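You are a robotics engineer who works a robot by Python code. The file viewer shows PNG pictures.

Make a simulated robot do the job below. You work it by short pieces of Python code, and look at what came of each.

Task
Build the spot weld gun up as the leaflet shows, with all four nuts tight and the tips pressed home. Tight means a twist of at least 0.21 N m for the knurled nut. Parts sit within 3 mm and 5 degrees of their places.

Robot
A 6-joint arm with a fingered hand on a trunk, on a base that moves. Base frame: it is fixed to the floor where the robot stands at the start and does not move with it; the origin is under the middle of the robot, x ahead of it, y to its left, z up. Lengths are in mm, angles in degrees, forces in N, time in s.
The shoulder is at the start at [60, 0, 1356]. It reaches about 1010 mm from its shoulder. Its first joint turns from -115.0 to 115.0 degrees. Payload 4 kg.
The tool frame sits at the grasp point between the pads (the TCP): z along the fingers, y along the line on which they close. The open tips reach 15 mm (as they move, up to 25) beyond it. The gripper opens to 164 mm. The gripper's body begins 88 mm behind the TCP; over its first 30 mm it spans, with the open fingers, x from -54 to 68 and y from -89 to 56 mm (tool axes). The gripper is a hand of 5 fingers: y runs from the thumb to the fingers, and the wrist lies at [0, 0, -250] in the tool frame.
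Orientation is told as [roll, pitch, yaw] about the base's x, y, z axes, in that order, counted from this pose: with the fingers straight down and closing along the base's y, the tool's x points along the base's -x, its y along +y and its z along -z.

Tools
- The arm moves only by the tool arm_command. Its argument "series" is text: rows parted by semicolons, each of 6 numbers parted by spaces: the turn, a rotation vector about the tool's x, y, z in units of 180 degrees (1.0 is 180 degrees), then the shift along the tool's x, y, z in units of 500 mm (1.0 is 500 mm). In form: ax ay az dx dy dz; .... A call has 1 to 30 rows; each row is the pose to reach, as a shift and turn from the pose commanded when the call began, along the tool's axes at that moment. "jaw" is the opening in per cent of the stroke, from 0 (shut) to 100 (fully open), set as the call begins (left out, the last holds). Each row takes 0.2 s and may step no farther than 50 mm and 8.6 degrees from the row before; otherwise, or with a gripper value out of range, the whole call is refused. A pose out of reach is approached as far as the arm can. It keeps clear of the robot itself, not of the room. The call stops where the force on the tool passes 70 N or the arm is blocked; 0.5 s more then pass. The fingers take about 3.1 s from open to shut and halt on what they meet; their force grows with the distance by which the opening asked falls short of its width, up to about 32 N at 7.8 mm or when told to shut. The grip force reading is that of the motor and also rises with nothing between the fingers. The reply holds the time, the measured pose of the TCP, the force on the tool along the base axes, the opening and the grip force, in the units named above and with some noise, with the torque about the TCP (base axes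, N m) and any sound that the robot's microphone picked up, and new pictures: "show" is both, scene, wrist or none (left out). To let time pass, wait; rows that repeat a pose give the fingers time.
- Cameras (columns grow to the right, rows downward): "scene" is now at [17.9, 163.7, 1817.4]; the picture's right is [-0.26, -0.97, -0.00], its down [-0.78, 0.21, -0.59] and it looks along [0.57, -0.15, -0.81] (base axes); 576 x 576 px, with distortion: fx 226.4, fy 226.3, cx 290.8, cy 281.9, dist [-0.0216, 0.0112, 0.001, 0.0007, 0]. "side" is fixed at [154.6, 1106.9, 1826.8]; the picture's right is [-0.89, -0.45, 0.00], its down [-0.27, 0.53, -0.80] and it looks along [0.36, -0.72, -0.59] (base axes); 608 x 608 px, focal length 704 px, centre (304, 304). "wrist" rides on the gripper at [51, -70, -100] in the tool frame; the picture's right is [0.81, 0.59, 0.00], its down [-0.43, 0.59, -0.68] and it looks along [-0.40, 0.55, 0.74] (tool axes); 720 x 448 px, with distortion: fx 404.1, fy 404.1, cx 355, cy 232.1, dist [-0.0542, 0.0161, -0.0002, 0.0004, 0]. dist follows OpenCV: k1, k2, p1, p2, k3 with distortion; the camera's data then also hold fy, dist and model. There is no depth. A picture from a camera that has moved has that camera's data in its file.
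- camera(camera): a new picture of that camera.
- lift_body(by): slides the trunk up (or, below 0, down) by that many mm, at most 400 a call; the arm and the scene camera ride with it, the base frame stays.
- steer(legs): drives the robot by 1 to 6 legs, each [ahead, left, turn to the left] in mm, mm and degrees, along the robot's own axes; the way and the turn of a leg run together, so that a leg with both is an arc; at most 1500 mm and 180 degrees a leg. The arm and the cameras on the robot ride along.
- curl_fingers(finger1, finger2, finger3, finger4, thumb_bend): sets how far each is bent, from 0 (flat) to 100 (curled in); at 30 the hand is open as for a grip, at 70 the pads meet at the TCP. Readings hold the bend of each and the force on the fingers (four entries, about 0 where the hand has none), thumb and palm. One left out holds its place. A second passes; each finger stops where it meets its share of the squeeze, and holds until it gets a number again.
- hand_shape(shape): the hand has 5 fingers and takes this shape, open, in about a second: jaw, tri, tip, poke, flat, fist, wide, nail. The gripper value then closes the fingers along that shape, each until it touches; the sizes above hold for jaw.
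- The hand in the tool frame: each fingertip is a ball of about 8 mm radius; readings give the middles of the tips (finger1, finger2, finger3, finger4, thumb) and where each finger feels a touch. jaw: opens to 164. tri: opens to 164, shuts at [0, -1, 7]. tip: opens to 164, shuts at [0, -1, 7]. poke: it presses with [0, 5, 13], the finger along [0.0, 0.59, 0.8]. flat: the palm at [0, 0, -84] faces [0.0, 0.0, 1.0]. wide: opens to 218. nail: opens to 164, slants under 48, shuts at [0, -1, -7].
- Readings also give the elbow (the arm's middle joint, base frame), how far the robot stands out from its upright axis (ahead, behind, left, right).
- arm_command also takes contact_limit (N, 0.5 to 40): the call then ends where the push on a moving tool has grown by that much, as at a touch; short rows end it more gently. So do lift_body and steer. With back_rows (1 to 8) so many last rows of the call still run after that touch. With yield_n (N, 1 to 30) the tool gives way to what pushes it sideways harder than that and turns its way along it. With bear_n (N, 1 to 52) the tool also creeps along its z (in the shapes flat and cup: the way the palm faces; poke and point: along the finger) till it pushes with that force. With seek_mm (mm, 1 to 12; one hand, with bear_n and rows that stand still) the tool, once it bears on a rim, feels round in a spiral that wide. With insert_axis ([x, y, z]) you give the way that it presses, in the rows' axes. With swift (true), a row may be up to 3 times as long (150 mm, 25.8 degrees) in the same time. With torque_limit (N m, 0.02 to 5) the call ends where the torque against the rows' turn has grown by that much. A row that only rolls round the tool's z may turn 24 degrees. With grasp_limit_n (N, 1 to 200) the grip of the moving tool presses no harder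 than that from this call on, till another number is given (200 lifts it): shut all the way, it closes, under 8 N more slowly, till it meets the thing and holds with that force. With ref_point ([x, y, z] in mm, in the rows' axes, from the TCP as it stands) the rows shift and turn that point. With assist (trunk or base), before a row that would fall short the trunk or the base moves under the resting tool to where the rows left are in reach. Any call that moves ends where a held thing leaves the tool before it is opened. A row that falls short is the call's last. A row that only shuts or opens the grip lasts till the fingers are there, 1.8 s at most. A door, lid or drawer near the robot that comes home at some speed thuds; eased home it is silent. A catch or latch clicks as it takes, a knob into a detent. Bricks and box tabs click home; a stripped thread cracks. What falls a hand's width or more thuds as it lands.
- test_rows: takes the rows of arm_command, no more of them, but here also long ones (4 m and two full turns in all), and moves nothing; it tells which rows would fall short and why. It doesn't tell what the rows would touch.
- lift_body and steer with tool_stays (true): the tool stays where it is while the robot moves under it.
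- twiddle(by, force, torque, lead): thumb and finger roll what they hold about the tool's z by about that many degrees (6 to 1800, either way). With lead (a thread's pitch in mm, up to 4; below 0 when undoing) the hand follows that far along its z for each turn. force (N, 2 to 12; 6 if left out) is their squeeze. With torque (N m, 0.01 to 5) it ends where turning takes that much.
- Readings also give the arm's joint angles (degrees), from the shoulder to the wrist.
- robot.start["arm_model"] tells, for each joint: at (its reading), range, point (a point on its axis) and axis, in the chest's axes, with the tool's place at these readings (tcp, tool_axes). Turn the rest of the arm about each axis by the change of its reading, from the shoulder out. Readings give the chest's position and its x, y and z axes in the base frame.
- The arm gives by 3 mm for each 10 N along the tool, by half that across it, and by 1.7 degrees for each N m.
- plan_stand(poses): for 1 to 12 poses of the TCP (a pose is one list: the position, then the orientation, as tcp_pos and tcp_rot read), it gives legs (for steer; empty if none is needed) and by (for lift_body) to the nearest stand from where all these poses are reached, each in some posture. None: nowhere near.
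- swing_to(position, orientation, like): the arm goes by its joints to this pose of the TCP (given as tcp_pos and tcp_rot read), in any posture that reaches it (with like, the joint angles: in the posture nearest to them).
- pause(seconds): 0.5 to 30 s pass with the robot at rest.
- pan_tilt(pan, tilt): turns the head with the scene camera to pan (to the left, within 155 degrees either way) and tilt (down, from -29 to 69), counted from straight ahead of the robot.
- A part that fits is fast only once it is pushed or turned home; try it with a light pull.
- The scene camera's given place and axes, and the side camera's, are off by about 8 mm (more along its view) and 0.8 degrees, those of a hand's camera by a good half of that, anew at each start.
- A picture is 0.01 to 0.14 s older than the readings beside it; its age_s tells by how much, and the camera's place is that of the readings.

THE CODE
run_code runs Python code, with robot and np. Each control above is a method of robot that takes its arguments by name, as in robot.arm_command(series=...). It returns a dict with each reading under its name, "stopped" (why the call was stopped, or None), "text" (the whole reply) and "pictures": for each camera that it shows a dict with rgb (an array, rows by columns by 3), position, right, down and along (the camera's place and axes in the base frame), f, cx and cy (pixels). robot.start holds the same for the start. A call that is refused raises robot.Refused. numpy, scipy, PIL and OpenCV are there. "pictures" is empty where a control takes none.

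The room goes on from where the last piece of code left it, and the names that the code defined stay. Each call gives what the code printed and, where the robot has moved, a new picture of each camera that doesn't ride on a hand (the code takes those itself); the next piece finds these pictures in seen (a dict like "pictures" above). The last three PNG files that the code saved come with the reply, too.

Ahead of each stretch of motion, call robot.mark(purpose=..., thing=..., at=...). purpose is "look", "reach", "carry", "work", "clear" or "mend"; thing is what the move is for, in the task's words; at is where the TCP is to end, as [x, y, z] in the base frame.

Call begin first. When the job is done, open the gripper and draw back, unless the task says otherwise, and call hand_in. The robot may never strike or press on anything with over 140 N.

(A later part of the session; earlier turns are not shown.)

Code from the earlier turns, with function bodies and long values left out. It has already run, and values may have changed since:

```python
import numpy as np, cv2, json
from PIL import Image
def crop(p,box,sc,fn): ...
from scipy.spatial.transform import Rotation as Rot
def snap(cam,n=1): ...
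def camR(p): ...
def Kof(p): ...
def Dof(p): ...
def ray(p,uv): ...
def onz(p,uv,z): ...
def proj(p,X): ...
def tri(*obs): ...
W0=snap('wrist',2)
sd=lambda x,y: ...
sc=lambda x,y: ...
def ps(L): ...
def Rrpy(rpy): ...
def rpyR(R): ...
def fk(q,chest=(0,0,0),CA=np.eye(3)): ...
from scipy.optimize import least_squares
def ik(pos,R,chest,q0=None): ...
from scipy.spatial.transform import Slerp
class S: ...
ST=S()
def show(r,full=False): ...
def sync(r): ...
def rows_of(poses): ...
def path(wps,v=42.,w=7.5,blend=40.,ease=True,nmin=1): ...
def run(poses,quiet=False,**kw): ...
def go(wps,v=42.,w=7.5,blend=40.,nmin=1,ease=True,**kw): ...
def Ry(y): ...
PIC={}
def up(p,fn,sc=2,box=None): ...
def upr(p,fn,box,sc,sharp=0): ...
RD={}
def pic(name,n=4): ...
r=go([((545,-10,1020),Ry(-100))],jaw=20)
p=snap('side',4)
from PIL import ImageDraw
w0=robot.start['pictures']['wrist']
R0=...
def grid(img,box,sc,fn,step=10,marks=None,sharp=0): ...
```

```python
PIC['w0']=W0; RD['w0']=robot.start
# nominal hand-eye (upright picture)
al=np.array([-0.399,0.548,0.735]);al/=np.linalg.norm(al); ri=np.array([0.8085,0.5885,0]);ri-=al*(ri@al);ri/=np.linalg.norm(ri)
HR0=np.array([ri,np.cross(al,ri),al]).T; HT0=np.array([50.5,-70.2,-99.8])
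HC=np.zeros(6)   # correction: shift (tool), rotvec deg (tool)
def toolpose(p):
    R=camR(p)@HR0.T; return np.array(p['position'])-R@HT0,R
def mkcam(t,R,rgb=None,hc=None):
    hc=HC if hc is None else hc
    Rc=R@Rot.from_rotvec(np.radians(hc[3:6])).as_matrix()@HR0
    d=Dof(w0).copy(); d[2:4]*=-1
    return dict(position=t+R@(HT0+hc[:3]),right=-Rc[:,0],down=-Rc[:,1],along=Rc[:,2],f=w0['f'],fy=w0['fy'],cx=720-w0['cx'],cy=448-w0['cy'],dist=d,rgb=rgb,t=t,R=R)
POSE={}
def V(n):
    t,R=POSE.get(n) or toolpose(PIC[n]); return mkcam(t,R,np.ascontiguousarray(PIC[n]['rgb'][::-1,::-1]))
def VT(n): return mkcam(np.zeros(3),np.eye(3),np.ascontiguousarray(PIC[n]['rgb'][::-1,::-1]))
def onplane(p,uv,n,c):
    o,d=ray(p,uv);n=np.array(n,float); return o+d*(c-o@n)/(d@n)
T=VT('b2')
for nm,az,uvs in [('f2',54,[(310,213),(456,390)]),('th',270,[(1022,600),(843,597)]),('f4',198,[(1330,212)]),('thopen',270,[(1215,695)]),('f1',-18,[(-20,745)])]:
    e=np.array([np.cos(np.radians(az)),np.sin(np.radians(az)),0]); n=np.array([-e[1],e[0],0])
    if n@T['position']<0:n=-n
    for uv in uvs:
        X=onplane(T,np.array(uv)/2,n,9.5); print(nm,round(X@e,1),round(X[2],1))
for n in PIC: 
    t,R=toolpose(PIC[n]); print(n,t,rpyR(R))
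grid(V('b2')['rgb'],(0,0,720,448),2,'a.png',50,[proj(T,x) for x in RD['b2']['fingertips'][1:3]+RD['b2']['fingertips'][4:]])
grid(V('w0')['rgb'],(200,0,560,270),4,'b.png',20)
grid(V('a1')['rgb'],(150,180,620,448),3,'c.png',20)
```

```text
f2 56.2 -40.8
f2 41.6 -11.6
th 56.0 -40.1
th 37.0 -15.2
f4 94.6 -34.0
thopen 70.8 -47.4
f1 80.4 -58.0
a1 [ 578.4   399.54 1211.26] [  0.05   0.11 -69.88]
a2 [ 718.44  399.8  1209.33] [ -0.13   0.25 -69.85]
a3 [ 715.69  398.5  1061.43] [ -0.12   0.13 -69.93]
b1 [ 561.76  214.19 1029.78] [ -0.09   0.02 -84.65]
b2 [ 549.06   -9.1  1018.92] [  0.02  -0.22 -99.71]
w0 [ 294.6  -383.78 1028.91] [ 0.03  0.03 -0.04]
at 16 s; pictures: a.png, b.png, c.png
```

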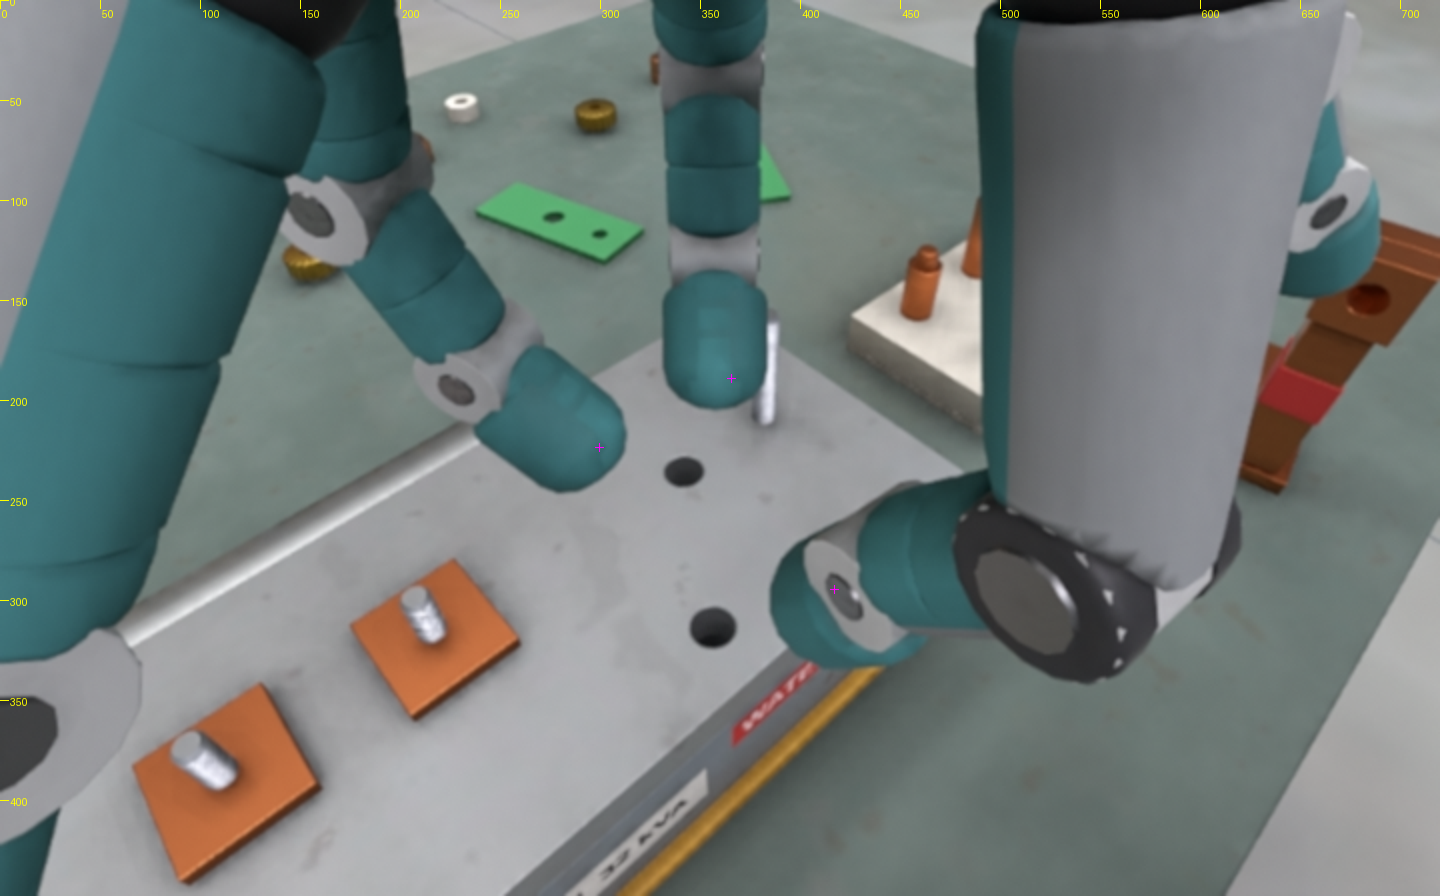

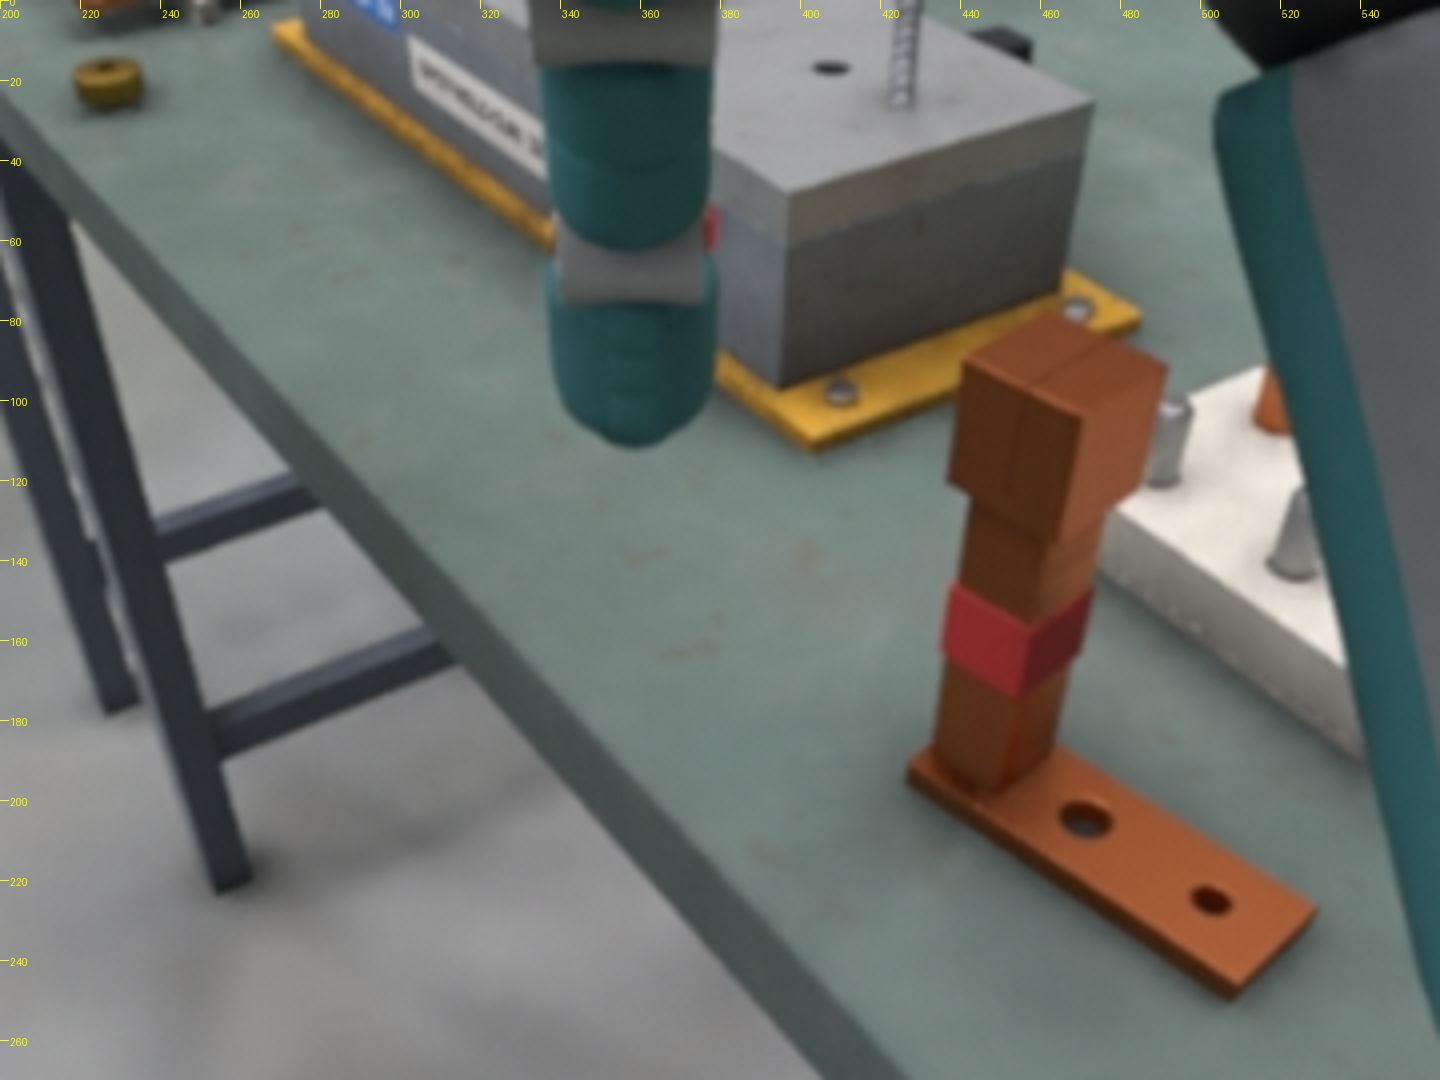

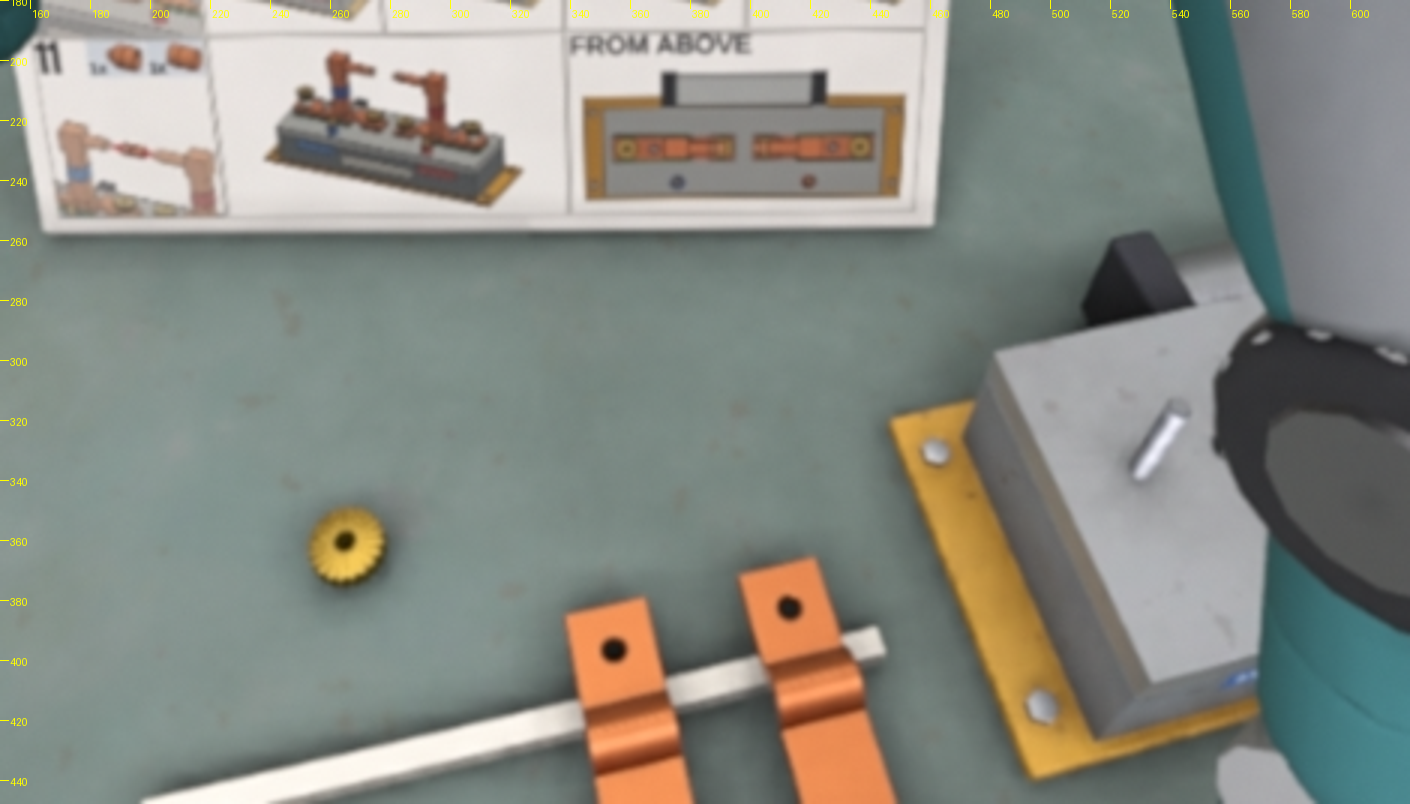

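```python
def blob(img,uv,rad=14,dark=True,frac=.5,ch=None):
    "centre of a dark (or light) spot by its half-level outline"
    sc=6;x0,y0=int(uv[0]-rad),int(uv[1]-rad)
    a=np.array(Image.fromarray(img).crop((x0,y0,x0+2*rad,y0+2*rad)).resize((2*rad*sc,)*2,Image.BICUBIC)).astype(float)
    g=a.mean(2) if ch is None else a@np.array(ch,float)
    if not dark:g=-g
    c=(int((uv[1]-y0)*sc),int((uv[0]-x0)*sc))
    lo=np.percentile(g[c[0]-12:c[0]+12,c[1]-12:c[1]+12],50); hi=np.median(np.r_[g[0],g[-1],g[:,0],g[:,-1]])
    m=(g<lo+frac*(hi-lo)).astype(np.uint8); n,l=cv2.connectedComponents(m); m=(l==l[c]).astype(np.uint8)
    cs=max(cv2.findContours(m,cv2.RETR_EXTERNAL,cv2.CHAIN_APPROX_NONE)[0],key=len); (ex,ey),(A,B),an=cv2.fitEllipse(cs)
    return np.array([x0+(ex+.5)/sc,y0+(ey+.5)/sc]),(A/sc,B/sc)
OBS=[]
def ob(view,name,uv,sig=.6): OBS.append((view,name,np.array(uv,float),sig))
def obb(view,name,uv,rad=14,**k):
    c,s=blob(V(view)['rgb'],uv,rad,**k); print(view,name,c,np.round(s,1),c-np.array(uv)); ob(view,name,c,.3)
h=lambda x,y:(x/2,y/2)
for n,uv in dict(holeL=(732,494),holeBlue=(894,566),s1a=(305,776),s2a=(86,874)).items(): obb('b1',n,h(*uv))
obb('b1','g1big',h(987,132),7)
for n,uv in dict(studL=(617,442),topBL=(489,453),topFL=(626,767),boltBL=(495,578),boltFL=(590,817),plBL=(456,560),padLBL=(885,385),padLFL=(944,441),padLFR=(1014,407),studiL=(957,359),nutC=(797,127),bush1=(807,32),bush2=(889,35)).items(): ob('b1',n,h(*uv),.7)
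for n,uv in dict(holeR=(684,471),holeRed=(713,627)).items(): obb('b2',n,h(*uv),16)
for n,uv in dict(g1big=(553,216),g1small=(599,233)).items(): obb('b2',n,h(*uv),8)
for n,uv in dict(padLBL=(133,767),padLBR=(261,684),padLFR=(321,786),padLFL=(183,880),padRBL=(351,627),padRBR=(454,560),padRFR=(520,641),padRFL=(414,713),studiL=(188,745),studiR=(415,597),bush2=(461,101),nutD=(595,108)).items(): ob('b2',n,h(*uv),.7)
q=lambda x,y:(200+x/4,y/4)
obb('w0','holeR',q(831,68),8)
for n,uv in dict(topFR=(790,192),topBR=(1094,101),boltFR=(842,390),boltBR=(1077,308),plFR=(813,438),plBR=(1141,315),plFL=(273,28)).items(): ob('w0',n,q(*uv),.7)
q=lambda x,y:(150+x/3,180+y/3)
for n,uv in dict(s1a=(790,608),s2a=(614,650)).items(): obb('a1',n,q(*uv),8)
for n,uv in dict(boltBL=(935,451),boltFL=(1042,706),topBL=(996,353),topFL=(1153,682),plBL=(890,419),plFL=(1032,778),studL=(1178,407),nutB=(345,541)).items(): ob('a1',n,q(*uv),.7)
GP=dict(x=614,y=47,z=921,yaw=-3.7,hole=116,fit=86,fitb=47,stud=152,studz=43,si=29,siz=20,L=180,W=62,bL=190,bW=57,bz=-60,pL=202,pW=70,pz=-65,pad=16,padz=3)
def gun(a,b,z,G=None):
    G=G or GP;t=np.radians(G['yaw']); return np.array([G['x']-a*np.sin(t)+b*np.cos(t),G['y']+a*np.cos(t)+b*np.sin(t),G['z']+z])
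def gpts(G):
    D={}
    for s,n in((1,'L'),(-1,'R')):
        D['hole'+n]=gun(s*G['hole'],0,0,G);D['stud'+n]=gun(s*G['stud'],0,G['studz'],G);D['studi'+n]=gun(s*G['si'],0,G['siz'],G)
        D['hole'+('Blue' if s>0 else 'Red')]=gun(s*G['fit'],-G['fitb'],0,G)
        for t,m in((1,'B'),(-1,'F')):
            D['top'+m+n]=gun(s*G['L'],t*G['W'],0,G);D['bolt'+m+n]=gun(s*G['bL'],t*G['bW'],G['bz'],G);D['pl'+m+n]=gun(s*G['pL'],t*G['pW'],G['pz'],G)
            for s2,n2 in((1,'L'),(-1,'R')): D['pad'+n+m+n2]=gun(s*G['si']+s2*G['pad'],t*G['pad'],G['padz'],G)
    return D
PT={};TOBS=[]
def fastproj(c,X):
    Y=(np.atleast_2d(X)-c['position'])@np.array([c['right'],c['down'],c['along']]).T; x=Y[:,0]/Y[:,2];y=Y[:,1]/Y[:,2];r2=x*x+y*y;k1,k2,p1,p2,k3=Dof(c)
    f=1+k1*r2+k2*r2*r2
    return np.c_[c['cx']+c['f']*(x*f+2*p1*x*y+p2*(r2+2*x*x)),c['cy']+c.get('fy',c['f'])*(y*f+p1*(r2+2*y*y)+2*p2*x*y)]
def BA(sp=.6,sr=.15,verbose=True):
    global HC,GP
    views=sorted({o[0] for o in OBS}); gk=list(GP); gn=set(gpts(GP))
    cnt={}
    for o in OBS: cnt[o[1]]=cnt.get(o[1],0)+1
    free=[n for n in cnt if n not in gn and cnt[n]>1]
    base={v:toolpose(PIC[v]) for v in views}
    X0=[tri(*[(V(o[0]),o[2]) for o in OBS if o[1]==n])[0] for n in free]
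    x0=np.r_[HC,[GP[k] for k in gk],np.zeros(6*len(views)),np.ravel(X0)]
    byv={v:[o for o in OBS if o[0]==v and (o[1] in gn or o[1] in free)] for v in views}
    def un(x):
        G=dict(zip(gk,x[6:6+len(gk)]));i=6+len(gk);dv=x[i:i+6*len(views)].reshape(-1,6);D=gpts(G);D.update(zip(free,x[i+6*len(views):].reshape(-1,3)))
        PS={v:(base[v][0]+d[:3],Rot.from_rotvec(np.radians(d[3:])).as_matrix()@base[v][1]) for v,d in zip(views,dv)}
        return G,dv,D,PS
    def f(x,det=False):
        G,dv,D,PS=un(x);res=[];det_={}
        for v in views:
            if not byv[v]: continue
            c=mkcam(*PS[v],hc=x[:6]);e=fastproj(c,np.array([D[o[1]] for o in byv[v]]))-np.array([o[2] for o in byv[v]])
            res.append((e/np.array([o[3] for o in byv[v]])[:,None]).ravel())
            for o,ee in zip(byv[v],e): det_[(v,o[1])]=ee
        c=mkcam(np.zeros(3),np.eye(3),hc=x[:6])
        for X,uv,sg in TOBS: res.append((fastproj(c,X)[0]-uv)/sg)
        res+=[(dv[:,:3]/sp).ravel(),(dv[:,3:]/sr).ravel(),x[:3]/4,x[3:6]/.5,(x[6:6+len(gk)]-x0[6:6+len(gk)])/30]
        return det_ if det else np.concatenate(res)
    s=least_squares(f,x0,loss='soft_l1',f_scale=2)
    G,dv,D,PS=un(s.x);HC=s.x[:6].copy();GP=G;PT.update(D);POSE.update(PS)
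    sd_=np.sqrt(np.diag(np.linalg.inv(s.jac.T@s.jac)))
    print('cost',round(s.cost,1),'n',len(s.fun)-len(x0),'HC',HC,'+-',sd_[:6]); print({k:round(float(v),2) for k,v in G.items()},sd_[6:10])
    if verbose:
        for v,d in zip(views,dv): print(' ',v,d)
        print({n:D[n].round(1).tolist() for n in free})
    print('large:',{k:e.round(1).tolist() for k,e in f(s.x,True).items() if np.abs(e).max()>1.3})
BA()
```

```text
b1 holeL [366.23 247.53] [14.8 19.2] [0.23 0.53]
b1 holeBlue [447.05 283.58] [16.5 21.1] [0.05 0.58]
b1 s1a [152.75 388.59] [11.4 16.8] [0.25 0.59]
b1 s2a [ 42.83 437.87] [11.4 20.3] [-0.17  0.87]
b1 g1big [493.59  66.4 ] [3.6 9.2] [0.09 0.4 ]
b2 holeR [342.1  236.14] [14.6 19.6] [0.1  0.64]
b2 holeRed [356.57 314.05] [20.2 23. ] [0.07 0.55]
b2 g1big [277.02 108.51] [ 4.7 10.3] [0.52 0.51]
b2 g1small [299.99 117.08] [4.  7.4] [0.49 0.58]
w0 holeR [407.79  17.18] [3.5 9.2] [0.04 0.18]
a1 s1a [413.22 382.78] [7.5 8.2] [-0.11  0.11]
a1 s2a [354.73 396.75] [7.8 8.2] [0.06 0.09]
cost 93.2 n 82 HC [-1.34 -3.1  -0.01 -0.    0.28  0.34] +- [1.58 1.41 3.96 0.16 0.14 0.17]
{'x': 615.06, 'y': 58.96, 'z': 922.69, 'yaw': -3.22, 'hole': 114.38, 'fit': 84.35, 'fitb': 46.74, 'stud': 149.66, 'studz': 45.2, 'si': 27.86, 'siz': 22.63, 'L': 177.91, 'W': 61.83, 'bL': 192.48, 'bW': 49.78, 'bz': -61.23, 'pL': 203.96, 'pW': 69.32, 'pz': -65.87, 'pad': 16.01, 'padz': 4.96} [1.12 1.45 4.06 0.16]
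  a1 [0.12 0.08 0.04 0.01 0.04 0.08]
  b1 [-0.26 -0.19 -0.29  0.17 -0.01 -0.17]
  b2 [ 0.1   0.12 -0.04 -0.02  0.09 -0.05]
  w0 [ 0.03 -0.02  0.29  0.1  -0.12  0.1 ]
{'s1a': [632.3, 327.9, 867.3], 's2a': [636.2, 392.7, 867.3], 'g1big': [849.3, -175.8, 854.1], 'bush2': [1012.8, -218.8, 858.9]}
large: {('a1', 'topBL'): [-2.2, -4.7], ('a1', 'topFL'): [-0.7, -2.3], ('b1', 'topBL'): [-1.3, -6.4], ('b1', 'topFL'): [0.7, -4.1], ('b1', 'padLFL'): [-1.5, 0.3], ('b2', 'padLBR'): [2.0, 0.3], ('b2', 'padLFR'): [-1.1, -2.9], ('b2', 'padLFL'): [-1.3, -0.1], ('b2', 'padRBR'): [1.5, -0.1], ('b2', 'padRFR'): [-0.2, -2.8], ('b2', 'padRFL'): [-2.2, 0.8], ('w0', 'topBR'): [3.4, -1.1]}
at 16 s; pictures: none, as the robot has not moved
```

```python
GP.update(boff=0.,padb=15.,poff=0.)
def gpts(G):
    D={}
    for s,n in((1,'L'),(-1,'R')):
        D['hole'+n]=gun(s*G['hole'],0,0,G);D['stud'+n]=gun(s*G['stud'],0,G['studz'],G);D['studi'+n]=gun(s*G['si'],0,G['siz'],G)
        D['hole'+('Blue' if s>0 else 'Red')]=gun(s*G['fit'],-G['fitb'],0,G)
        for t,m in((1,'B'),(-1,'F')):
            D['top'+m+n]=gun(s*G['L'],t*G['W']+G['boff'],0,G);D['bolt'+m+n]=gun(s*G['bL'],t*G['bW']+G['poff'],G['bz'],G);D['pl'+m+n]=gun(s*G['pL'],t*G['pW']+G['poff'],G['pz'],G)
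            for s2,n2 in((1,'L'),(-1,'R')): D['pad'+n+m+n2]=gun(s*G['si']+s2*G['pad'],t*G['padb'],G['padz'],G)
    return D
BA()
A=V('w0');B=V('b2');q=lambda x,y:(200+x/4,y/4)
zt=GP['z']-71
print('red arm foot',[onz(A,q(*u),zt+6).round(1) for u in[(908,764),(1238,984),(1318,908),(1085,819),(1211,901)]])
for z in (965,970,975,980): print(z,[onz(A,q(*u),z).round(1) for u in[(963,360),(1083,414),(1169,366),(1052,316)]])
print('holder',onz(B,h(850,315),zt+20),onz(B,h(918,308),zt+20),onz(A,q(1162,478),zt+20),onz(A,q(1296,565),zt+20),onz(A,q(1272,422),zt+20))
print(tri((B,h(918,308)),(A,q(1278,420))))
```

```text
cost 21.0 n 82 HC [ 0.05 -2.64  0.01 -0.11  0.14  0.42] +- [1.54 1.36 3.96 0.15 0.14 0.16]
{'x': 616.11, 'y': 59.59, 'z': 923.52, 'yaw': -3.26, 'hole': 114.47, 'fit': 84.41, 'fitb': 46.97, 'stud': 149.71, 'studz': 44.2, 'si': 27.88, 'siz': 22.28, 'L': 178.96, 'W': 59.55, 'bL': 192.19, 'bW': 50.08, 'bz': -62.95, 'pL': 203.72, 'pW': 69.64, 'pz': -67.31, 'pad': 15.54, 'padz': 4.62, 'boff': -4.77, 'padb': 16.73, 'poff': 0.47} [1.08 1.39 4.06 0.15]
  a1 [ 0.    0.11 -0.11  0.05  0.03  0.06]
  b1 [-0.03 -0.15 -0.29  0.07  0.02 -0.09]
  b2 [ 0.    0.08  0.23 -0.04 -0.03 -0.05]
  w0 [ 0.03 -0.04  0.17  0.   -0.07  0.04]
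{'s1a': [633.4, 328.5, 866.8], 's2a': [637.4, 393.4, 866.5], 'g1big': [850.8, -176.2, 855.8], 'bush2': [1015.6, -220.0, 860.7]}
large: {('b1', 'padLBL'): [-0.0, -1.9], ('b1', 'padLFR'): [-0.1, 2.0], ('b2', 'padLFR'): [-1.7, -0.9], ('b2', 'padRFL'): [-0.7, 1.4]}
red arm foot [array([ 459.5, -264.9,  858.5]), array([ 470.4, -357.6,  858.5]), array([ 502. , -354.1,  858.5]), array([ 480.3, -303.4,  858.5]), array([ 484.2, -338.3,  858.5])]
965 [array([ 460.9, -262.3,  965. ]), array([ 465.5, -289.8,  965. ]), array([ 492.1, -287.6,  965. ]), array([ 487.7, -260.4,  965. ])]
970 [array([ 454.3, -268.2,  970. ]), array([ 458.7, -294.9,  970. ]), array([ 484.6, -292.8,  970. ]), array([ 480.3, -266.4,  970. ])]
975 [array([ 447.6, -274.2,  975. ]), array([ 452., -300.,  975.]), array([ 477., -298.,  975.]), array([ 472.9, -272.4,  975. ])]
980 [array([ 441. , -280.1,  980. ]), array([ 445.2, -305.1,  980. ]), array([ 469.4, -303.1,  980. ]), array([ 465.4, -278.4,  980. ])]
holder [ 655.33 -206.88  872.52] [ 634.76 -234.26  872.52] [ 584.09 -231.58  872.52] [ 582.13 -279.69  872.52] [ 632.74 -231.21  872.52]
(array([ 633.72, -232.52,  873.73]), [0.3, 0.3])
at 16 s; pictures: none, as the robot has not moved
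```

```python
ZT=853.0
OB={}
def box(name,c,half,yaw=0,R=None): OB[name]=('b',np.array(c,float),np.array(half,float),Rot.from_euler('z',yaw,degrees=True).as_matrix() if R is None else R)
def cyl(name,xy,r,z0,z1): OB[name]=('c',np.array([xy[0],xy[1],(z0+z1)/2]),r,(z1-z0)/2)
def sdist(o,X):
    if o[0]=='b': q=np.abs((X-o[1])@o[3])-o[2]
    else: d=X-o[1]; q=np.c_[np.hypot(d[:,0],d[:,1])-o[2],np.abs(d[:,2])-o[3]]
    return np.linalg.norm(np.maximum(q,0),axis=1)+np.minimum(q.max(1),0)
def gunobs():
    box('gun',gun(0,-5,-35),(60,180,35),GP['yaw']); box('gunplate',gun(0,0,-69),(70,204,2),GP['yaw']); box('aircyl',gun(0,75,-35),(25,105,25),GP['yaw'])
    for s,n in((1,'L'),(-1,'R')):
        cyl('stud'+n,gun(s*150,0,0),4,GP['z'],GP['z']+45); cyl('studi'+n,gun(s*28,0,0),4,GP['z'],GP['z']+23); box('pad'+n,gun(s*28,0,2.5),(17,16,2.5),GP['yaw'])
gunobs()
box('table',(770,30,ZT-20),(355,590,20),-3.7)
box('holder',(606,-282,ZT+10),(48,74,10),-3)
box('armR',(472,-279,ZT+58),(15,15,59),6); box('armRfoot',(481,-309,ZT+3),(16,47,3),6)
box('armB',(1030,-45,ZT+58),(18,18,59),0); box('armBfoot',(1045,-10,ZT+3),(20,50,3),-20)
cyl('dow1',(584,-231),5,873,895);cyl('dow2',(582,-281),5,873,895);cyl('fitB',(579,-331),8,873,900);cyl('fitR',(629,-333),8,873,900);cyl('shS',(633.7,-232.5),8,873,908);cyl('shL',(631,-283),8,873,922)
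u_=np.array([.272,.962,0]);v_=np.array([.475,-.135,.869]);box('leaflet',(920,376,982),(215,155,3),R=np.array([u_,v_,np.cross(u_,v_)]).T)
AZ=[-18,54,126,198,270]
def handpts(gap=33,shape='tip'):
    P=[];names=[]
    r=max(8,gap/2*1.0+8)
    def chain(az,js,rs,nm):
        e=np.array([np.cos(np.radians(az)),np.sin(np.radians(az))])
        for (a,b,ra,rb) in zip(js[:-1],js[1:],rs[:-1],rs[1:]):
            for t in np.linspace(0,1,7):
                q=np.array(a)*(1-t)+np.array(b)*t; P.append([*(e*q[0]),q[1],ra*(1-t)+rb*t]); names.append(nm)
    for i,az in enumerate(AZ):
        if i in(0,3) and shape!='jaw': chain(az,[(45,-100),(78,-58),(98,-33),(119,-11)],[12,11,10,9],'f%d'%(i+1))
        else:
            k=(r-24)/66
            chain(az,[(45,-100),(56+15*k,-41-6*k),(40+42*k,-13-2*k),(r,7)],[12,11,10,8.5],'f%d'%(i+1) if i<4 else 'th')
    for q in [(0,0,-125,52),(0,0,-180,40),(0,0,-215,45),(0,0,-250,52),(55,-76,-108,21),(40,-55,-135,15)]: P.append(list(q)); names.append('cam' if q[0] else 'body')
    return np.array(P,float),names
def clear(p,R,gap=33,skip=(),shape='tip',top=4,extra=None):
    H,nm=handpts(gap,shape)
    if extra is not None: H=np.r_[H,extra]; nm=nm+['held']*len(extra)
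    X=H[:,:3]@R.T+np.array(p,float);out=[]
    for k,o in OB.items():
        if k in skip: continue
        d=sdist(o,X)-H[:,3];i=d.argmin();out.append((round(float(d[i]),1),k,nm[i]))
    return sorted(out)[:top]
def clearpath(poses,gap=33,skip=(),shape='tip',extra=None):
    best={};prev=(ST.p,ST.R)
    for j,(p,R) in enumerate(poses):
        sl=Slerp([0,1],Rot.from_matrix([prev[1],R]))
        for t in (.25,.5,.75,1):
            for d,k,n in clear(prev[0]*(1-t)+np.array(p)*t,sl(t).as_matrix(),gap,skip,shape,4,extra):
                if k not in best or d<best[k][0]: best[k]=(d,k,n,j)
        prev=(np.array(p),R)
    return sorted(best.values())[:5]
for nm,p in [('dow1',(584,-231,895)),('dow2',(582,-281,895)),('fitB',(579,-331,890)),('fitR',(629,-333,890))]:
    for y in (-40,-55,-65,-75,-95,-110,-125): print(nm,y,clear(p,Ry(y),28,skip=(nm,'holder')))
```

```text
dow1 -40 [(-1.9, 'shS', 'f3'), (2.7, 'fitR', 'f4'), (12.3, 'shL', 'f4'), (14.0, 'armR', 'cam')]
dow1 -55 [(-7.0, 'shS', 'f3'), (0.7, 'fitR', 'f4'), (23.9, 'fitB', 'f4'), (25.2, 'shL', 'f4')]
dow1 -65 [(-4.9, 'shS', 'f3'), (9.6, 'fitB', 'f4'), (18.0, 'fitR', 'f4'), (24.1, 'shL', 'f3')]
dow1 -75 [(0.2, 'shS', 'f3'), (3.0, 'fitB', 'f4'), (15.8, 'shL', 'f3'), (17.3, 'gun', 'f1')]
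dow1 -95 [(-11.3, 'gun', 'f1'), (3.4, 'shL', 'f3'), (9.1, 'shS', 'f2'), (24.3, 'fitB', 'f4')]
dow1 -110 [(-16.0, 'gun', 'f1'), (-0.7, 'shS', 'f2'), (3.8, 'shL', 'f3'), (16.7, 'dow2', 'f3')]
dow1 -125 [(-12.7, 'gun', 'f1'), (-6.8, 'shS', 'f2'), (-0.8, 'armR', 'f4'), (9.0, 'dow2', 'f3')]
dow2 -40 [(-4.7, 'shL', 'f3'), (3.5, 'dow1', 'f2'), (9.0, 'armR', 'f1'), (12.9, 'fitB', 'th')]
dow2 -55 [(-13.5, 'shL', 'f3'), (7.0, 'dow1', 'f2'), (12.0, 'armR', 'cam'), (20.9, 'shS', 'f2')]
dow2 -65 [(-10.6, 'shL', 'f3'), (11.7, 'dow1', 'f2'), (12.3, 'armR', 'cam'), (15.1, 'shS', 'f2')]
dow2 -75 [(-2.8, 'shL', 'f3'), (11.4, 'shS', 'f2'), (16.3, 'armR', 'cam'), (17.0, 'dow1', 'f2')]
dow2 -95 [(8.8, 'shL', 'f2'), (12.7, 'shS', 'f2'), (14.6, 'fitR', 'f3'), (22.3, 'fitB', 'f3')]
dow2 -110 [(-3.1, 'shL', 'f2'), (13.4, 'fitB', 'f3'), (14.8, 'fitR', 'f3'), (20.5, 'shS', 'f2')]
dow2 -125 [(-12.9, 'shL', 'f2'), (4.7, 'fitB', 'f3'), (20.4, 'fitR', 'f3'), (26.5, 'table', 'f2')]
fitB -40 [(-17.0, 'armR', 'f1'), (-0.7, 'fitR', 'f3'), (0.2, 'dow2', 'f2'), (16.7, 'shL', 'f3')]
fitB -55 [(-7.4, 'armR', 'f1'), (-5.5, 'fitR', 'f3'), (4.0, 'dow2', 'f2'), (16.4, 'shL', 'f2')]
fitB -65 [(-4.1, 'fitR', 'f3'), (8.1, 'shL', 'f2'), (9.3, 'dow2', 'f2'), (12.5, 'armR', 'f1')]
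fitB -75 [(0.7, 'fitR', 'f3'), (1.9, 'shL', 'f2'), (7.6, 'armR', 'cam'), (15.2, 'dow2', 'f2')]
fitB -95 [(3.7, 'shL', 'f2'), (9.9, 'fitR', 'f2'), (14.5, 'armR', 'cam'), (20.4, 'dow1', 'f1')]
fitB -110 [(0.4, 'fitR', 'f2'), (5.1, 'dow1', 'f1'), (15.0, 'shL', 'f2'), (21.5, 'table', 'f2')]
fitB -125 [(-5.4, 'fitR', 'f2'), (6.3, 'shS', 'f1'), (17.8, 'dow1', 'f1'), (21.5, 'table', 'f2')]
fitR -40 [(-15.3, 'shL', 'f2'), (21.4, 'armR', 'f1'), (21.5, 'table', 'f2'), (22.2, 'fitB', 'th')]
fitR -55 [(-4.1, 'shL', 'f2'), (12.5, 'fitB', 'th'), (21.5, 'table', 'f2'), (28.9, 'dow2', 'f1')]
fitR -65 [(4.1, 'shL', 'f2'), (5.9, 'fitB', 'th'), (21.5, 'table', 'f2'), (25.3, 'dow1', 'f1')]
fitR -75 [(-0.1, 'fitB', 'th'), (7.1, 'dow1', 'f1'), (11.8, 'shL', 'f2'), (21.5, 'table', 'f2')]
fitR -95 [(-5.4, 'fitB', 'th'), (9.9, 'dow1', 'f1'), (12.1, 'shS', 'f1'), (21.5, 'table', 'f2')]
fitR -110 [(-5.9, 'shS', 'f1'), (0.1, 'fitB', 'th'), (21.1, 'shL', 'f1'), (21.5, 'table', 'f2')]
fitR -125 [(9.5, 'fitB', 'th'), (9.9, 'shS', 'f1'), (18.7, 'dow2', 'th'), (21.5, 'table', 'f2')]
at 16 s; pictures: none, as the robot has not moved
```

```python
def scan(p,gap,skip,lo=-290,hi=50,step=5,shape='tip',n=6):
    ys=np.arange(lo,hi+1,step);c=[clear(p,Ry(y),gap,skip,shape,top=2) for y in ys];d=np.array([x[0][0] for x in c])
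    pk=[i for i in range(len(ys)) if d[i]>=d[max(i-1,0)] and d[i]>=d[min(i+1,len(ys)-1)]]
    for i in sorted(pk,key=lambda i:-d[i])[:n]: print('   ',ys[i],c[i])
for nm,p in [('dow1',(584,-231,896)),('dow2',(582,-281,896)),('fitB',(579,-331,892)),('fitR',(629,-333,892))]:
    print(nm); scan(p,24 if nm[0]=='d' else 28,(nm,'holder','dow1')+(('dow2',) if nm[0]=='f' else ())+(('fitB',) if nm=='fitR' else ()))
```

```text
dow1
    -195 [(11.0, 'dow2', 'f2'), (12.0, 'shL', 'f2')]
    25 [(9.2, 'shL', 'th'), (10.9, 'armR', 'f1')]
    -20 [(8.7, 'dow2', 'th'), (11.2, 'shS', 'f3')]
    -160 [(7.3, 'dow2', 'f3'), (7.3, 'shL', 'f2')]
    50 [(4.6, 'shL', 'th'), (12.9, 'shS', 'th')]
    -80 [(3.9, 'shS', 'f3'), (5.6, 'fitB', 'f4')]
dow2
    40 [(15.4, 'fitR', 'th'), (17.3, 'fitB', 'th')]
    -185 [(10.6, 'armR', 'f4'), (12.1, 'fitB', 'f2')]
    -90 [(9.0, 'shL', 'f3'), (12.5, 'shS', 'f2')]
    -240 [(4.9, 'fitB', 'f2'), (8.0, 'shL', 'th')]
    -35 [(-0.6, 'shL', 'f3'), (0.6, 'armR', 'f1')]
    -150 [(-1.8, 'armR', 'f4'), (-0.4, 'shL', 'f2')]
fitB
    25 [(23.5, 'table', 'f2'), (23.8, 'shL', 'f3')]
    30 [(23.5, 'table', 'f2'), (25.2, 'fitR', 'th')]
    -170 [(10.1, 'armR', 'f4'), (13.6, 'shL', 'f1')]
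    -210 [(7.9, 'shL', 'th'), (14.5, 'armR', 'f4')]
    -100 [(7.0, 'fitR', 'f2'), (7.5, 'shL', 'f2')]
    -245 [(6.4, 'fitR', 'th'), (8.2, 'shL', 'th')]
fitR
    -90 [(21.0, 'shS', 'f1'), (21.8, 'shL', 'f2')]
    -275 [(20.5, 'shS', 'f4'), (21.6, 'shL', 'f3')]
    -235 [(19.4, 'shS', 'f4'), (22.4, 'shL', 'th')]
    -135 [(19.1, 'shL', 'th'), (23.5, 'table', 'f2')]
    0 [(9.6, 'shL', 'f3'), (23.5, 'table', 'f2')]
    50 [(-4.4, 'shL', 'f3'), (23.5, 'table', 'f2')]
at 16 s; pictures: none, as the robot has not moved
```

```python
robot.mark(purpose='reach',thing='dowel pin',at=[582,-281,896])
poses=path([((575,-255,1015),Ry(-93)),((579,-281,942),Ry(-92))],blend=90)
print(len(poses),clearpath(poses,30))
r=run(poses,jaw=15); pic('c1'); print(r['fingertips'])
t,R=toolpose(PIC['c1']);print(t,rpyR(R))
grid(V('c1')['rgb'],(0,0,720,448),2,'a.png',50)
```

```text
9 [(22.4, 'shL', 'f3', 8), (27.2, 'armR', 'th', 8), (34.4, 'dow2', 'f2', 8), (39.0, 'fitB', 'f3', 8), (41.9, 'studR', 'f2', 2)]
t 17.9 pos [582.2, -283.0, 940.1] rot [0.2, 0.0, -91.8] F [-0.8, -0.6, 0.7] T [0.0, 0.03, 0.0] gap 24.9 gf 0.1 ff [0.0, 0.0, 0.1, 0.0, 0.0, 0.0] | stopped: None
    {"joints allow a turn about the tool's z of": [200.0, -130.0]}
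[[112.7, -36.9, -10.8], [11.8, 16.0, 6.5], [-12.1, 15.6, 6.7], [-112.7, -37.0, -11.1], [-0.5, -20.1, 5.8]]
[ 581.78 -283.5   940.96] [  0.03   0.08 -91.85]
at 18 s; pictures: scene, side, a.png
```

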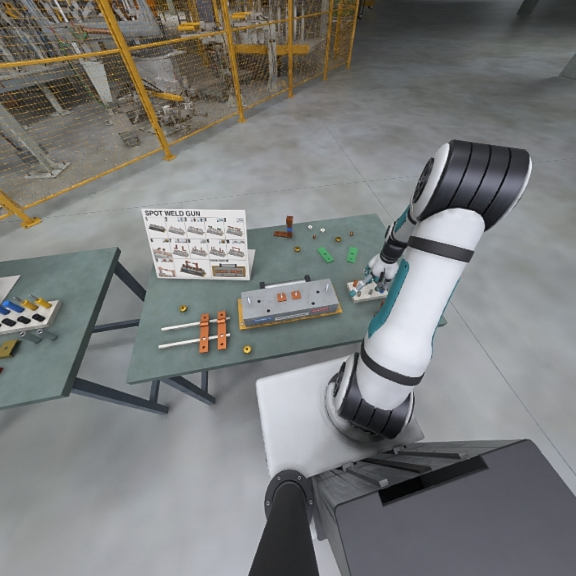

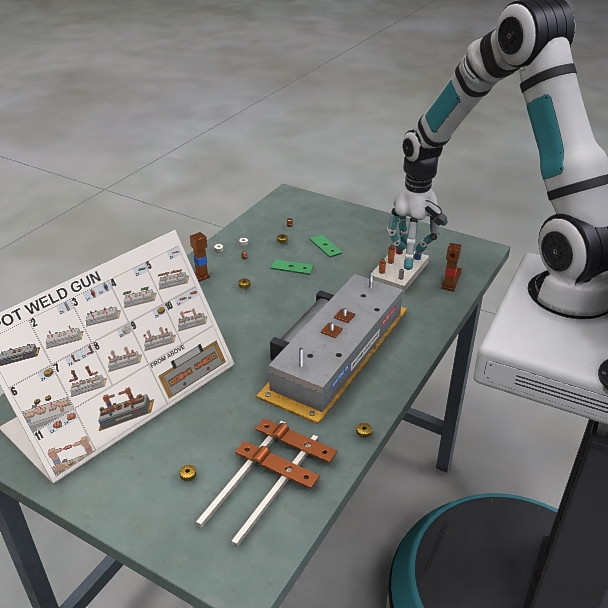

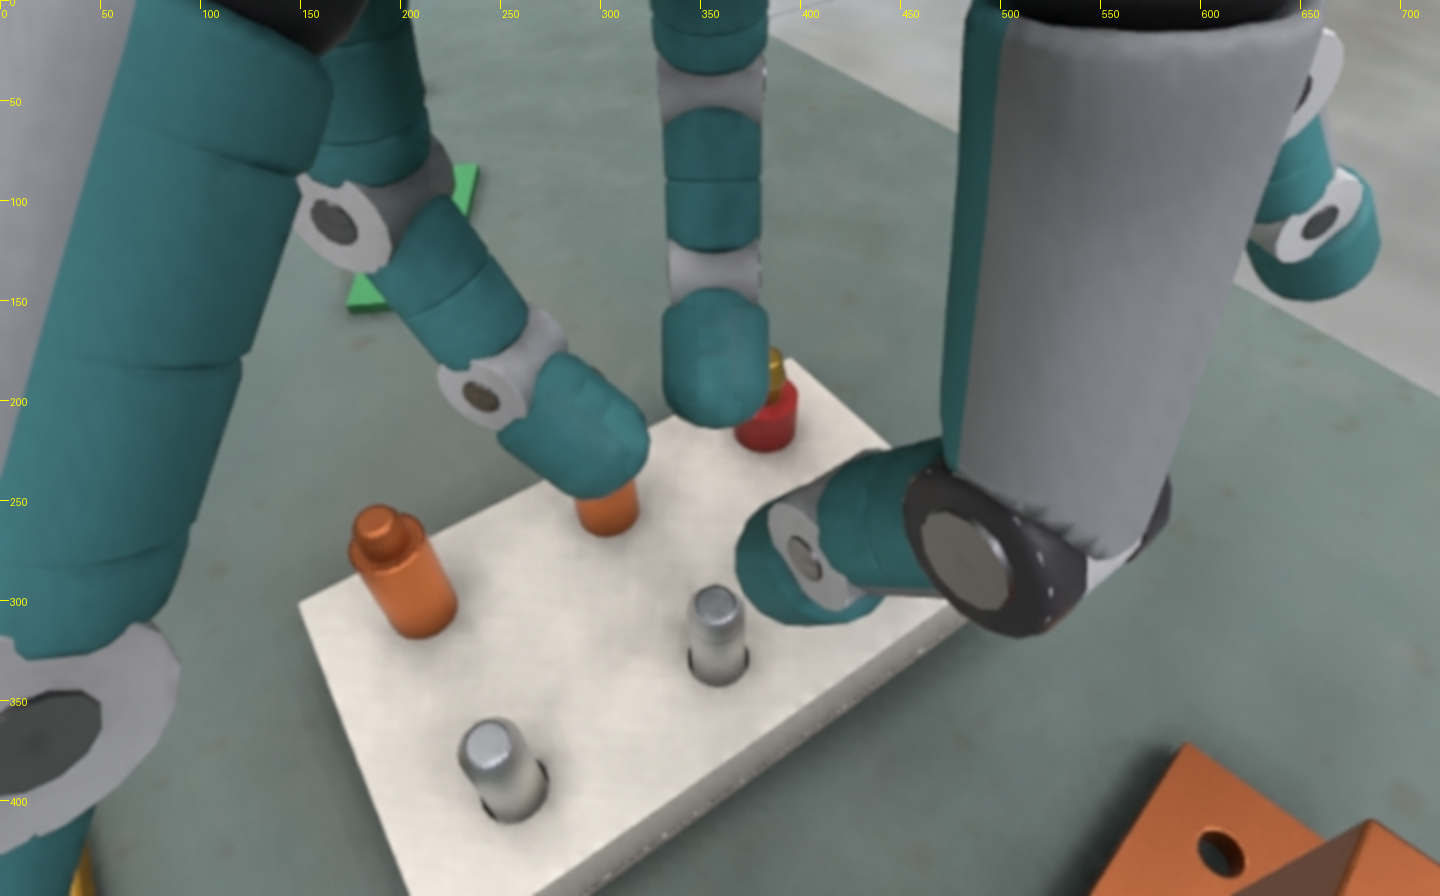

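```python
q=lambda x,y:(200+x/4,y/4)
obb('c1','armRs',h(1221,853),20); obb('w0','armRs',q(1211,901),9)
ob('c1','armRcorner',h(1187,742)); ob('w0','armRcorner',q(1318,908))
ob('c1','dow1top',h(489,743)); ob('w0','dow1top',q(1173,404))
ob('c1','holderBL',h(298,604)); ob('b2','holderBL',h(850,315))
ob('c1','shStop',h(376,523)); ob('b2','shStop',h(928,251))
BA()
C1=V('c1')
for z in (872,874,876): print(z,onz(C1,h(718,660),z),onz(C1,h(514,788),z),onz(C1,h(422,607),z),onz(C1,h(607,510),z),onz(C1,h(765,430),z))
for z in (893,895,897): print(z,onz(C1,h(717,605),z),onz(C1,h(489,743),z))
def circ(c,r,ax=(0,0,1),n=40):
    ax=np.array(ax,float);ax/=np.linalg.norm(ax);a=np.cross(ax,[1,0,0] if abs(ax[0])<.9 else [0,1,0]);a/=np.linalg.norm(a);b=np.cross(ax,a);t=np.linspace(0,2*np.pi,n)
    return np.array(c,float)+r*(np.cos(t)[:,None]*a+np.sin(t)[:,None]*b)
T=VT('c1');ft=RD['c1']['fingertips']
def ball(T,c,r): c=np.array(c,float); return proj(T,circ(c,r,c-T['position']))
grid(C1['rgb'],(160,130,460,430),4,'a.png',20,[ball(T,ft[i],8) for i in (1,2,4)])
```

```text
c1 armRs [610.85 427.23] [18.5 26.7] [0.35 0.73]
w0 armRs [502.78 225.31] [ 6.2 10. ] [0.03 0.06]
cost 22.2 n 87 HC [ 0.51 -3.01  0.07 -0.1   0.2   0.44] +- [1.48 1.02 3.96 0.15 0.13 0.14]
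{'x': 615.82, 'y': 59.95, 'z': 922.91, 'yaw': -3.27, 'hole': 114.61, 'fit': 84.49, 'fitb': 47.04, 'stud': 149.89, 'studz': 44.34, 'si': 27.92, 'siz': 22.4, 'L': 179.2, 'W': 59.63, 'bL': 192.52, 'bW': 50.14, 'bz': -62.97, 'pL': 204.06, 'pW': 69.72, 'pz': -67.35, 'pad': 15.57, 'padz': 4.72, 'boff': -4.73, 'padb': 16.74, 'poff': 0.48} [0.95 1.34 4.03 0.13]
  a1 [ 0.1   0.17 -0.09  0.06 -0.    0.08]
  b1 [-0.04 -0.1  -0.34  0.07  0.03 -0.09]
  b2 [-0.14 -0.17  0.08 -0.05  0.01 -0.08]
  c1 [ 0.05  0.21  0.12  0.03 -0.03 -0.03]
  w0 [ 0.03 -0.1   0.23 -0.01 -0.1   0.08]
{'s1a': [633.1, 329.2, 866.4], 's2a': [637.1, 394.2, 866.2], 'g1big': [851.1, -176.6, 854.6], 'bush2': [1016.4, -220.7, 859.2], 'armRs': [483.0, -339.0, 858.9], 'armRcorner': [500.9, -354.9, 859.0], 'dow1top': [582.8, -230.3, 895.2], 'holderBL': [656.0, -209.0, 869.4], 'shStop': [634.6, -233.1, 905.2]}
large: {('b1', 'padLBL'): [-0.1, -2.0], ('b1', 'padLFR'): [-0.1, 1.9], ('b2', 'padLFR'): [-1.6, -0.9], ('b2', 'padRFL'): [-0.7, 1.3]}
872 [ 579.41 -280.12  872.  ] [ 582.76 -229.98  872.  ] [ 634.1  -232.91  872.  ] [ 631.01 -283.43  872.  ] [ 627.01 -333.97  872.  ]
874 [ 578.59 -279.52  874.  ] [ 581.9  -229.98  874.  ] [ 632.63 -232.87  874.  ] [ 629.58 -282.8   874.  ] [ 625.62 -332.74  874.  ]
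876 [ 577.77 -278.93  876.  ] [ 581.04 -229.98  876.  ] [ 631.17 -232.84  876.  ] [ 628.15 -282.17  876.  ] [ 624.24 -331.51  876.  ]
893 [ 580.75 -281.35  893.  ] [ 583.9  -230.28  893.  ]
895 [ 579.8  -280.66  895.  ] [ 582.9  -230.28  895.  ]
897 [ 578.84 -279.96  897.  ] [ 581.91 -230.27  897.  ]
at 18 s; pictures: a.png
```

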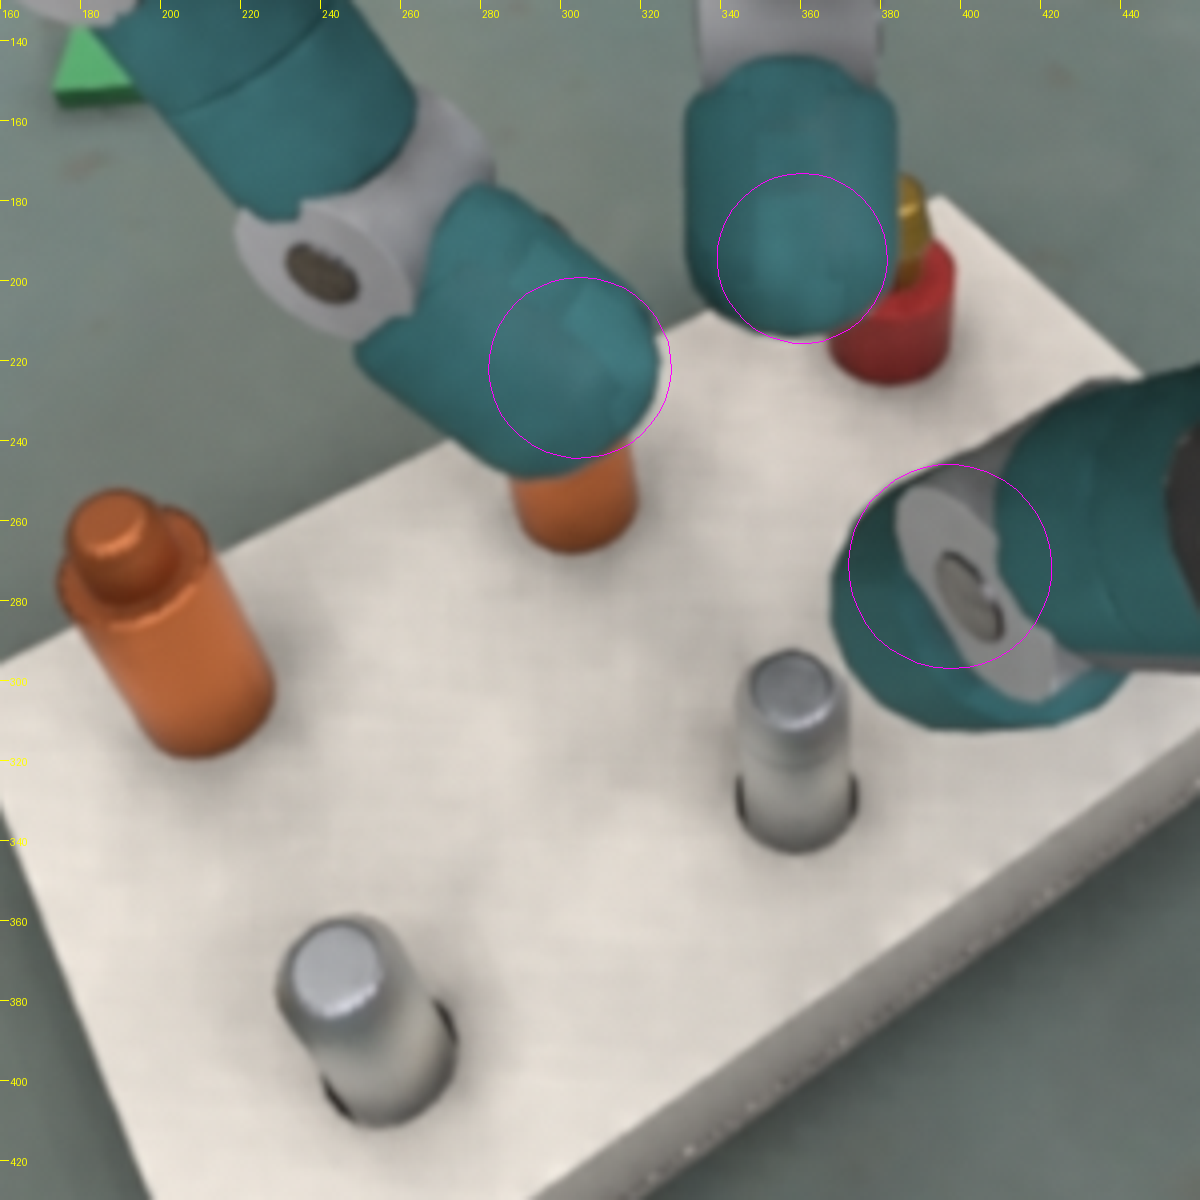

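```python
def resync(name=None):
    t=np.array(ST.r['tcp_pos'],float)
    if name: t=(t+(POSE[name][0] if name in POSE else toolpose(PIC[name])[0]))/2
    ST.p=t
resync('c1')
cyl('dow1',(582.9,-230.2),6,871,895);cyl('dow2',(579.6,-280.5),6,871,895);cyl('fitB',(576.5,-331),8,871,898);cyl('fitR',(627,-334),8,871,898);cyl('shS',(634.3,-233),8,871,906);cyl('shL',(631,-283.4),8,871,921)
box('holder',(605,-282,ZT+9),(48,74,9),-3.5)
poses=path([((579.6,-280.5,920),Ry(-92)),((579.6,-280.5,895.5),Ry(-92))],v=18,blend=16)
print(clearpath(poses,24,skip=('dow2',)))
r=run(poses,contact_limit=5); pic('c2')
r=run([(ST.p,ST.R)],jaw=0,grasp_limit_n=25); print(r['text']); pic('c3')
a=grid(V('c2')['rgb'],(240,130,480,370),3,None,20);b=grid(V('c3')['rgb'],(240,130,480,370),3,None,20)
def side_by(ims,fn):
    W_=sum(i.width for i in ims);H_=max(i.height for i in ims);o=Image.new('RGB',(W_,H_));x=0
    for i in ims:o.paste(i,(x,0));x+=i.width
    o.save(fn)
side_by([a,b],'a.png')
```

```text
[(9.0, 'holder', 'f2', 3), (11.0, 'shL', 'f3', 3), (14.5, 'shS', 'f2', 3), (18.6, 'fitR', 'f3', 3), (26.4, 'armR', 'th', 1)]
t 20.7 pos [579.1, -278.3, 895.7] rot [0.1, -0.1, -91.9] F [-0.6, -0.5, -0.3] T [0.01, 0.03, 0.03] gap 24.9 gf 0.0 ff [0.0, 0.0, 0.0, 0.1, 0.1, 0.1] | stopped: None
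    {"joints allow a turn about the tool's z of": [200.0, -130.0]}
t 22.2 pos [579.2, -278.3, 895.5] rot [0.1, -0.1, -91.9] F [0.0, 0.3, 0.7] T [0.02, 0.0, 0.03] gap 8.6 gf 24.7 ff [0.0, 15.4, 15.0, 0.1, 24.0, 0.1] | stopped: None
    {'mean force': [0.27, -0.06, 0.32], 'touch': [None, [4.0, 5.4, 5.0], [-2.6, 4.9, 6.2], None, [-0.4, -5.7, 6.6]], "joints allow a turn about the tool's z of": [200.0, -130.0]}
t: 22.2
tcp_pos: [579.2, -278.3, 895.5]
tcp_rot: [0.1, -0.1, -91.9]
ft_force: [0.0, 0.3, 0.7]
mean force: [0.27, -0.06, 0.32]
torque: [0.02, 0.0, 0.03]
finger_gap: 8.6
gripper_force: 24.7
shape: tip
bend: [12.0, 69.0, 69.0, 12.0, 68.0]
finger forces: [0.0, 15.4, 15.0, 0.1, 24.0, 0.1]
fingertips: [[106.1, -34.4, -4.7], [6.2, 8.7, 5.8], [-6.8, 9.6, 5.5], [-105.2, -34.0, -3.5], [-0.4, -10.1, 6.4]]
touch: [-, [4.0, 5.4, 5.0], [-2.6, 4.9, 6.2], -, [-0.4, -5.7, 6.6]]
joint angles: [36.4, 34.3, 0.0, 115.1, 0.0, 30.4, -34.4]
elbow: [381.7, -136.9, 1474.5]
joints allow a turn about the tool's z of: [200.0, -130.0]
trunk travel left (down, up): [-734.0, 256.0]
robot x, y, heading: [139.8, -1.0, 0.3]
stands out: [502.0, 328.0, 308.0, 397.0]
chest position: [138.6, -0.7, 1205.5]
chest axes: [[1.0, 0.0001, -0.0013], [-0.0001, 1.0, 0.0003], [0.0013, -0.0003, 1.0]]
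head pan, tilt: [-14.9, 53.9]
at 22 s; pictures: scene, side, a.png
```

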